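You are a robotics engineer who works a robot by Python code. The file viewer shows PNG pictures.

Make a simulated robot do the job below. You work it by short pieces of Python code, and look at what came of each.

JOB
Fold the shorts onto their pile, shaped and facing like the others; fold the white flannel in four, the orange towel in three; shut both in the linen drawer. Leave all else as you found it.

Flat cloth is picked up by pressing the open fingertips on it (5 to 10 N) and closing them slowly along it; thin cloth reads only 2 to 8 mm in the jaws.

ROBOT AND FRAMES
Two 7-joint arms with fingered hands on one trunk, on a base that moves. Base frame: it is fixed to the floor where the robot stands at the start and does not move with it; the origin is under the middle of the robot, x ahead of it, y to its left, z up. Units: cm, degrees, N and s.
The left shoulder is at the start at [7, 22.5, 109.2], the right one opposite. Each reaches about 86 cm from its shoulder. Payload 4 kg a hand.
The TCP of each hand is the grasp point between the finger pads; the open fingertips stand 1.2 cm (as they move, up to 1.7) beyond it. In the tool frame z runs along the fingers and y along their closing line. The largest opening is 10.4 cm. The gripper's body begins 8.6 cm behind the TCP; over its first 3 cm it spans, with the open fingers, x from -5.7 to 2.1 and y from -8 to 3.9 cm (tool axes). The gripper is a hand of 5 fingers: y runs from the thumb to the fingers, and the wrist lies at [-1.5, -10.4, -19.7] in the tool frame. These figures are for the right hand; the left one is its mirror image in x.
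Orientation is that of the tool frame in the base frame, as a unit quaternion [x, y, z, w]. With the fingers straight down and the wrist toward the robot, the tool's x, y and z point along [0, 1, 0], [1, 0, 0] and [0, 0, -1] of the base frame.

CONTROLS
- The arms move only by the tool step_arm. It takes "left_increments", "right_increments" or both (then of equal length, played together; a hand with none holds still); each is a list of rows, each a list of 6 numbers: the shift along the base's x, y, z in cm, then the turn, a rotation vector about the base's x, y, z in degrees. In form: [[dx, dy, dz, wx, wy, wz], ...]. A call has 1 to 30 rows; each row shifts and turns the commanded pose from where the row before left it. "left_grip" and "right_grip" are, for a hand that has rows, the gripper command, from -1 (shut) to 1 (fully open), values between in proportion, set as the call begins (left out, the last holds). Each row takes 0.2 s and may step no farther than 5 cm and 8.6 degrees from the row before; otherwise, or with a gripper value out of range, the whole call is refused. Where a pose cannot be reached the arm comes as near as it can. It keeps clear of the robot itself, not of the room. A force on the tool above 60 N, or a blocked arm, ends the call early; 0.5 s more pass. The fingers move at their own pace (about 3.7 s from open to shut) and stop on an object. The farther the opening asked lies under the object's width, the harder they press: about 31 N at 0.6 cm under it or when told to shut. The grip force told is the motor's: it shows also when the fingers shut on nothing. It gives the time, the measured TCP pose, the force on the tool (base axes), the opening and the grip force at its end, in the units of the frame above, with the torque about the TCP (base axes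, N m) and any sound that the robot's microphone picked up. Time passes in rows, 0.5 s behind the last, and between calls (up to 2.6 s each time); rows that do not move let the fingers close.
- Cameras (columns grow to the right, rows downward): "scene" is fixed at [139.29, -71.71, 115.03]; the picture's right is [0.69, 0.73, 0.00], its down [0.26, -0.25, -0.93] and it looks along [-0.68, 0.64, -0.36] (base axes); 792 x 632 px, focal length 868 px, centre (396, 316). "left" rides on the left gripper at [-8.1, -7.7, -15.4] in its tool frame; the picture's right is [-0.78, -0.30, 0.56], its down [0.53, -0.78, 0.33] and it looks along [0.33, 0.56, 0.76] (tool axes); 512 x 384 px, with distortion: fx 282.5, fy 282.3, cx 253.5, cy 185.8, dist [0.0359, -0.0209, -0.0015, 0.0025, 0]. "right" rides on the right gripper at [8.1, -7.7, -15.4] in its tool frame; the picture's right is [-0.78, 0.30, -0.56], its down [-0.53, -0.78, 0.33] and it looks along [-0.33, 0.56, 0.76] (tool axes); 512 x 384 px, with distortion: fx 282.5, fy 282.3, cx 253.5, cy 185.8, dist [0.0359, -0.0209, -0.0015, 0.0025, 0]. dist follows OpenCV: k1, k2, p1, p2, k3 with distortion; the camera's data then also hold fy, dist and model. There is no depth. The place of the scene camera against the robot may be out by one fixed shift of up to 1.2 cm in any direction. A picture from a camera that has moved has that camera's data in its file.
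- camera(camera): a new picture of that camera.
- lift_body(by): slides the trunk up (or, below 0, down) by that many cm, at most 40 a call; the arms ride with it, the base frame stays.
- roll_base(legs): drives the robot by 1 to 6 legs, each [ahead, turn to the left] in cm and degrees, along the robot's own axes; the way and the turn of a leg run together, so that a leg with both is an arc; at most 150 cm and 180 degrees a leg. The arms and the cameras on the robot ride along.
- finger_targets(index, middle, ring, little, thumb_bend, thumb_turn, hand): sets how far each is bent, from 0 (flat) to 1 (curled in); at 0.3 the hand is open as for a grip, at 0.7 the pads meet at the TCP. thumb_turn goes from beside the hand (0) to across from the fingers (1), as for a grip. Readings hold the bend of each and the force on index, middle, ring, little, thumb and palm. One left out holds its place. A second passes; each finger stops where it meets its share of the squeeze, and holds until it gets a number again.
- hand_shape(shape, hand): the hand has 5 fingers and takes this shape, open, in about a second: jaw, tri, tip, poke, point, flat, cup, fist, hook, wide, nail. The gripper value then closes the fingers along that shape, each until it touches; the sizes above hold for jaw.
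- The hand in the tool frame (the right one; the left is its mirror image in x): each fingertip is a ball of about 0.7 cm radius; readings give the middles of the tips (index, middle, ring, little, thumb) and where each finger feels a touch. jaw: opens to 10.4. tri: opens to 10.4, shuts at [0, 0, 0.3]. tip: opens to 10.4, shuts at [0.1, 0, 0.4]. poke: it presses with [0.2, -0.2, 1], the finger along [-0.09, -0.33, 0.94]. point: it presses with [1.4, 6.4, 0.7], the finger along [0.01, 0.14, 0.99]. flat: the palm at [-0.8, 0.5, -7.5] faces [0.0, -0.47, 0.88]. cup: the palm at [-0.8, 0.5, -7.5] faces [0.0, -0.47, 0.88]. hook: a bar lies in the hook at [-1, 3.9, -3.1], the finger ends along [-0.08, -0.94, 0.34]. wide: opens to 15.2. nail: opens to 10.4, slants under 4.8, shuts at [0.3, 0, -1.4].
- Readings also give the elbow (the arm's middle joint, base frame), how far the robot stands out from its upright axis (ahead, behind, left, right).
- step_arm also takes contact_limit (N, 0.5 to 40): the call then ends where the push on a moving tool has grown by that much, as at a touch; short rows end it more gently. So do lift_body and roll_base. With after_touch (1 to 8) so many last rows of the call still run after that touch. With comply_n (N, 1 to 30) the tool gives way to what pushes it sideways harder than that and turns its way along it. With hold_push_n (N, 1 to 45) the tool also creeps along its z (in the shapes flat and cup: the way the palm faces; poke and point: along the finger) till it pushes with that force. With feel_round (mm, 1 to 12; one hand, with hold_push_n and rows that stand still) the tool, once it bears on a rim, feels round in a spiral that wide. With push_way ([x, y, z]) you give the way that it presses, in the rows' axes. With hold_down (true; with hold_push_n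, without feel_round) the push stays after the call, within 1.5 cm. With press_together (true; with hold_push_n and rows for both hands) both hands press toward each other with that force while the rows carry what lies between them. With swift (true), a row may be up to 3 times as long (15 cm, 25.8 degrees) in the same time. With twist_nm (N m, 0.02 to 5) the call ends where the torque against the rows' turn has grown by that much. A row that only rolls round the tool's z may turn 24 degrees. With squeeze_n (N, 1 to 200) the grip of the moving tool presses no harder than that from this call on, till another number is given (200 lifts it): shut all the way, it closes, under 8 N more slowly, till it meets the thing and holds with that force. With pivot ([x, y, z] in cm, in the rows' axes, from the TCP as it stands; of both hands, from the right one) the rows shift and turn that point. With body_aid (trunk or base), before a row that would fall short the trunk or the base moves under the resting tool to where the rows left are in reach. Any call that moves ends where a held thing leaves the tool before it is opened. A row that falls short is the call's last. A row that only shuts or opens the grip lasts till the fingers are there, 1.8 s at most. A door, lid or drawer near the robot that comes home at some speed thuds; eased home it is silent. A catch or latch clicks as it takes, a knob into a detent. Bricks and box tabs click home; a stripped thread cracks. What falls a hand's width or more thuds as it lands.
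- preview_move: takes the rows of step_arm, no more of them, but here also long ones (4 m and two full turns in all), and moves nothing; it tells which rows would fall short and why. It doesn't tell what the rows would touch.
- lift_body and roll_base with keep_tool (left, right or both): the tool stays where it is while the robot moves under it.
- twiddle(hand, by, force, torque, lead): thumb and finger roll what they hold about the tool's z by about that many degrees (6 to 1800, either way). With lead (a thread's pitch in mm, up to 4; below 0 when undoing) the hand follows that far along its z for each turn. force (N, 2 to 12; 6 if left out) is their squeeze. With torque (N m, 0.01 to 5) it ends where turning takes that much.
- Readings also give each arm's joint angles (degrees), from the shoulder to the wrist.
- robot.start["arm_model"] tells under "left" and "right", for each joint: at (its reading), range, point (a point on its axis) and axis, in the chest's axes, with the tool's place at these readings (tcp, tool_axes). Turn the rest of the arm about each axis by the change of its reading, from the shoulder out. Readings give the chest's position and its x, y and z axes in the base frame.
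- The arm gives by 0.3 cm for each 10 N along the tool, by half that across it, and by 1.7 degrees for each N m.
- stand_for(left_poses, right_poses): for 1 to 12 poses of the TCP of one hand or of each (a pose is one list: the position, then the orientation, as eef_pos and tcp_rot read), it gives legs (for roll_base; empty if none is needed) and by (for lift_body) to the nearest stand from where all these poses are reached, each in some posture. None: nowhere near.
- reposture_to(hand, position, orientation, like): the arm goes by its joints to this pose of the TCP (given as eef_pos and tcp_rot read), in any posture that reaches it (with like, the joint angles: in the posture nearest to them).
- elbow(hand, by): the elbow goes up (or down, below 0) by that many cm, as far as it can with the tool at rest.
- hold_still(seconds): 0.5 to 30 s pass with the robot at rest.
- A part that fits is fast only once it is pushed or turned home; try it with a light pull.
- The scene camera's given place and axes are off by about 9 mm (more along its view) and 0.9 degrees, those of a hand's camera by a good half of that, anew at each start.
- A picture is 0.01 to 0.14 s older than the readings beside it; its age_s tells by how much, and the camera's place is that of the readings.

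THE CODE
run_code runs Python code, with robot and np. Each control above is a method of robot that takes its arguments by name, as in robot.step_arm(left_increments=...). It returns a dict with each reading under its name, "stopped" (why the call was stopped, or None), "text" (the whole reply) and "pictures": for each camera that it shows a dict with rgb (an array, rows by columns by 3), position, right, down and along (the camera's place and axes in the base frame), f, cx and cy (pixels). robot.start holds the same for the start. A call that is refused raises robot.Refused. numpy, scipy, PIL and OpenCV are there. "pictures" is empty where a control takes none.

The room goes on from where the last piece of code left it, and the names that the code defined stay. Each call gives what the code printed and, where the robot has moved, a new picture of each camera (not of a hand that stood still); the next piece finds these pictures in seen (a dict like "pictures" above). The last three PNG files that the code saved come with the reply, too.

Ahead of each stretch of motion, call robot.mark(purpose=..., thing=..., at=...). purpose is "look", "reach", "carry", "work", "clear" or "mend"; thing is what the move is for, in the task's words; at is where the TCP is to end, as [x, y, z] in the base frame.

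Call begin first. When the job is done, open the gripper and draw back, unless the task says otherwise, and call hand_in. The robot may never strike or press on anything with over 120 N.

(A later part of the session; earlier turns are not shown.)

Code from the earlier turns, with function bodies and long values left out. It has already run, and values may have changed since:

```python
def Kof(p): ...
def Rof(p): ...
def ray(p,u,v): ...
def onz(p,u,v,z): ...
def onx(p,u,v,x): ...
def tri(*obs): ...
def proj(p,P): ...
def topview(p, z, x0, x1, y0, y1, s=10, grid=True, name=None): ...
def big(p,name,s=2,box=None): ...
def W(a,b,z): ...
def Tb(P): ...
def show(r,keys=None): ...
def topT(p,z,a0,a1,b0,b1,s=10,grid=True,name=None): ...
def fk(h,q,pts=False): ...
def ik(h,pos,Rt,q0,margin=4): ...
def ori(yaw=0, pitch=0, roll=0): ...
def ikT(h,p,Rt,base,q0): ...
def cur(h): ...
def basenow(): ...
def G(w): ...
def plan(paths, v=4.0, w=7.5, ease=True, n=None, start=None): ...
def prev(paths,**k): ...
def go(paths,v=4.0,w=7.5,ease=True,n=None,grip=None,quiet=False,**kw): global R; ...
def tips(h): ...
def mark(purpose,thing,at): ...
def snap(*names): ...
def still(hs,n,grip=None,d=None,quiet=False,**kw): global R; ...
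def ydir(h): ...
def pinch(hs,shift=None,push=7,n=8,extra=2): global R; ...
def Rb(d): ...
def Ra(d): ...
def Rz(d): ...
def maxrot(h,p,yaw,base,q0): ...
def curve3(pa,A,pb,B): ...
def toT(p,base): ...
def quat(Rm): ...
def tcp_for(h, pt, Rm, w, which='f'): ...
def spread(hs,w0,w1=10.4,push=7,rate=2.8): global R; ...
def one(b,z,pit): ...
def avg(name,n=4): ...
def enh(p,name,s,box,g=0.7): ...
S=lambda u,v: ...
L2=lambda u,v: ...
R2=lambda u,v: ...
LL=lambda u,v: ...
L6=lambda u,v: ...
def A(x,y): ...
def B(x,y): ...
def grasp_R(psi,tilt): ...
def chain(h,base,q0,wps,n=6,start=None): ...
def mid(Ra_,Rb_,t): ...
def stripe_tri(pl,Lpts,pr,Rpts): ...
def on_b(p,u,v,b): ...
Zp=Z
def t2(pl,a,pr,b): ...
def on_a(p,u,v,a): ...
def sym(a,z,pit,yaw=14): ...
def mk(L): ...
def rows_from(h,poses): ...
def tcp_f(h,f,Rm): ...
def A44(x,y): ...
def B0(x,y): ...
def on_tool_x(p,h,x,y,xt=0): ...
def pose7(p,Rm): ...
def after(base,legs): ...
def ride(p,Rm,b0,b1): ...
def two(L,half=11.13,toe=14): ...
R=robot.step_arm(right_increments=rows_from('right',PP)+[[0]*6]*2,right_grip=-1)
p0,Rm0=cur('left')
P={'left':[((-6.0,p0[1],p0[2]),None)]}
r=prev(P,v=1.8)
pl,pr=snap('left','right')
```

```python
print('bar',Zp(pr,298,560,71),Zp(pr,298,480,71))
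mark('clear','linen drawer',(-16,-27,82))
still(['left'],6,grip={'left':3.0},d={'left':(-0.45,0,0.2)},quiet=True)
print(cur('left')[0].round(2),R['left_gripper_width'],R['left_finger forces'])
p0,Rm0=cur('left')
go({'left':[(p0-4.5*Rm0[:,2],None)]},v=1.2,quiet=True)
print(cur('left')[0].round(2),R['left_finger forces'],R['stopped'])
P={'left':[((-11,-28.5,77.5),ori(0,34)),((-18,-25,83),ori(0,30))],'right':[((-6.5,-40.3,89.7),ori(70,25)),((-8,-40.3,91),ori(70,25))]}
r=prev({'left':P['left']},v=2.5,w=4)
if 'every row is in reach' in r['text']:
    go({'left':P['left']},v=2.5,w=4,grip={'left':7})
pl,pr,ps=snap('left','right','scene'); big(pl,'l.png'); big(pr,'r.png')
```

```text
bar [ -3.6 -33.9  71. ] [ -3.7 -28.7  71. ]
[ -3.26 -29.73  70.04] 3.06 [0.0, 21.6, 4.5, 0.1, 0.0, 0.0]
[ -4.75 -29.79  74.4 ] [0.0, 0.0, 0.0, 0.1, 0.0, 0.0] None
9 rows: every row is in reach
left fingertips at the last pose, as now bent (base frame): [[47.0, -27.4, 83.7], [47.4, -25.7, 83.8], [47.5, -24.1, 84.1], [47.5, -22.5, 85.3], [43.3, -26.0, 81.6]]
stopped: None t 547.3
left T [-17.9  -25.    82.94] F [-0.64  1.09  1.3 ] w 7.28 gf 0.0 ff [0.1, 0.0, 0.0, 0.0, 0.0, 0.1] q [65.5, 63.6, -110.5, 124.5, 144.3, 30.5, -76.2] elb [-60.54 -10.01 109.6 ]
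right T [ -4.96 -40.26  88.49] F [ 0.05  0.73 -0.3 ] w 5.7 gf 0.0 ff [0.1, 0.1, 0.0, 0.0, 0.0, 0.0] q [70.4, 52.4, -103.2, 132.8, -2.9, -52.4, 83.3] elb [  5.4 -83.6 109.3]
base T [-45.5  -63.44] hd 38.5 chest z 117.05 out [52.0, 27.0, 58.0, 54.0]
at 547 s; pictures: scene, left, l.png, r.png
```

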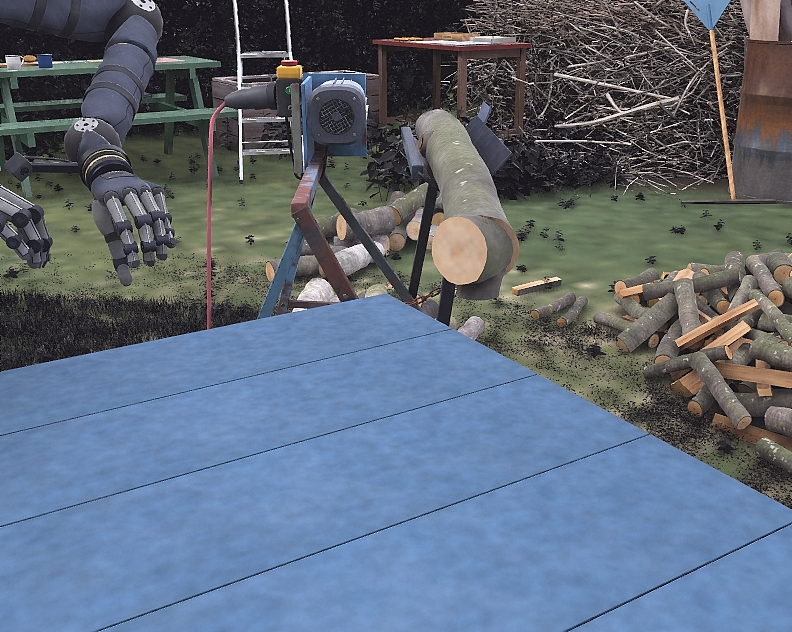

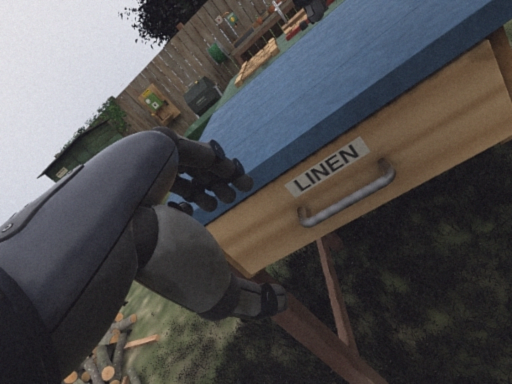

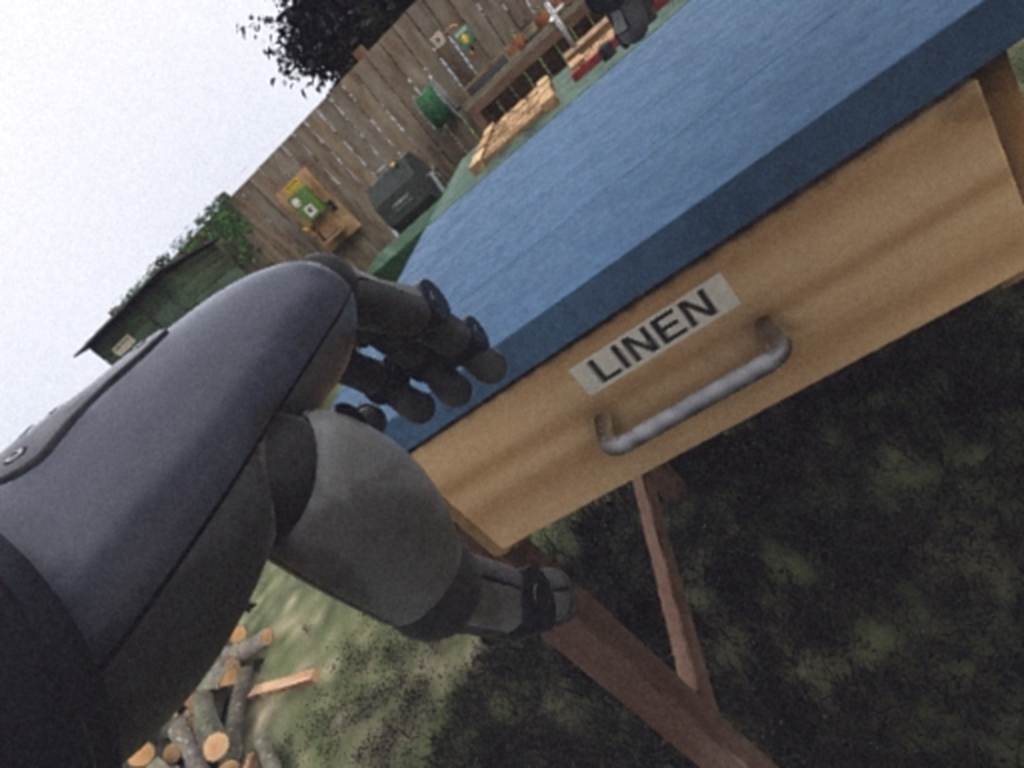

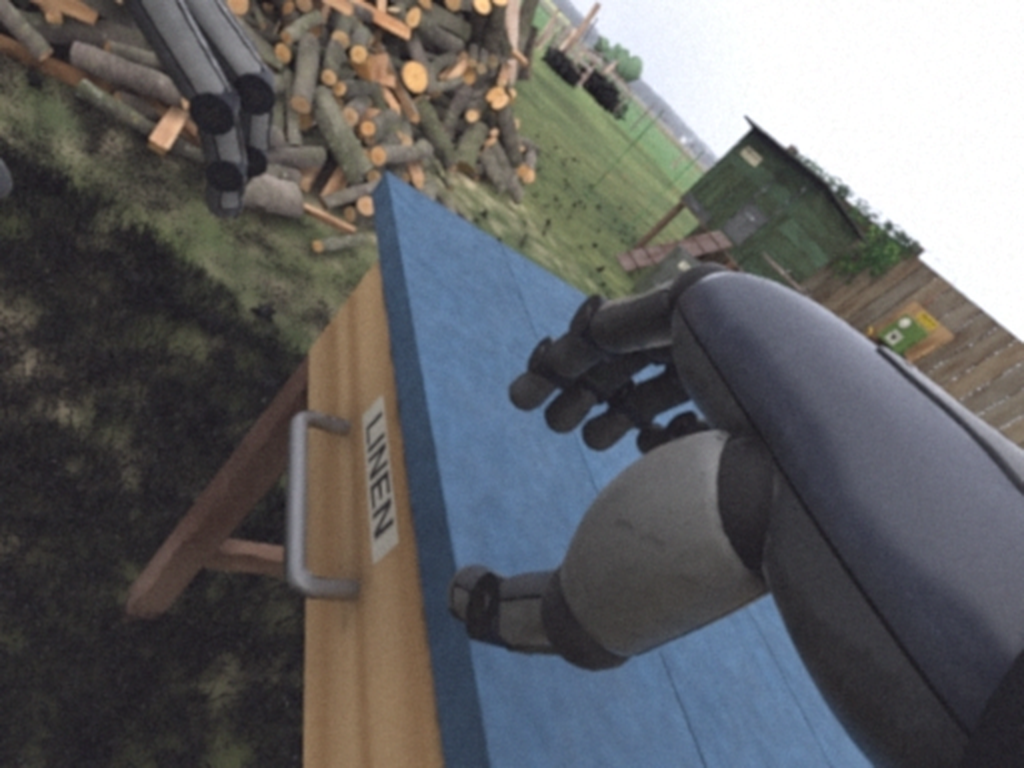

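```python
print('bar corners',t2(pl,(612,445),pr,(300,421)),t2(pl,(780,352),pr,(298,578)))
print('label corners',t2(pl,(570,371),pr,(383,396)),t2(pl,(738,301),pr,(374,562)))
print('bar by right cam',Zp(pr,297,560,71),Zp(pr,297,480,71),' (shut at start: a=-3.45, front a=0.3)')
```

```text
bar corners (array([ -3.54, -23.86,  71.32]), 0.33) (array([ -3.51, -34.92,  71.17]), 0.24)
label corners (array([  0.11, -23.83,  75.6 ]), 0.19) (array([ -0.17, -34.74,  73.45]), 0.27)
bar by right cam [ -3.7 -34.1  71. ] [ -3.7 -28.8  71. ]  (shut at start: a=-3.45, front a=0.3)
at 547 s; pictures: none, as the robot has not moved
```

Request:
hand_in()

```text
Handed in.
```

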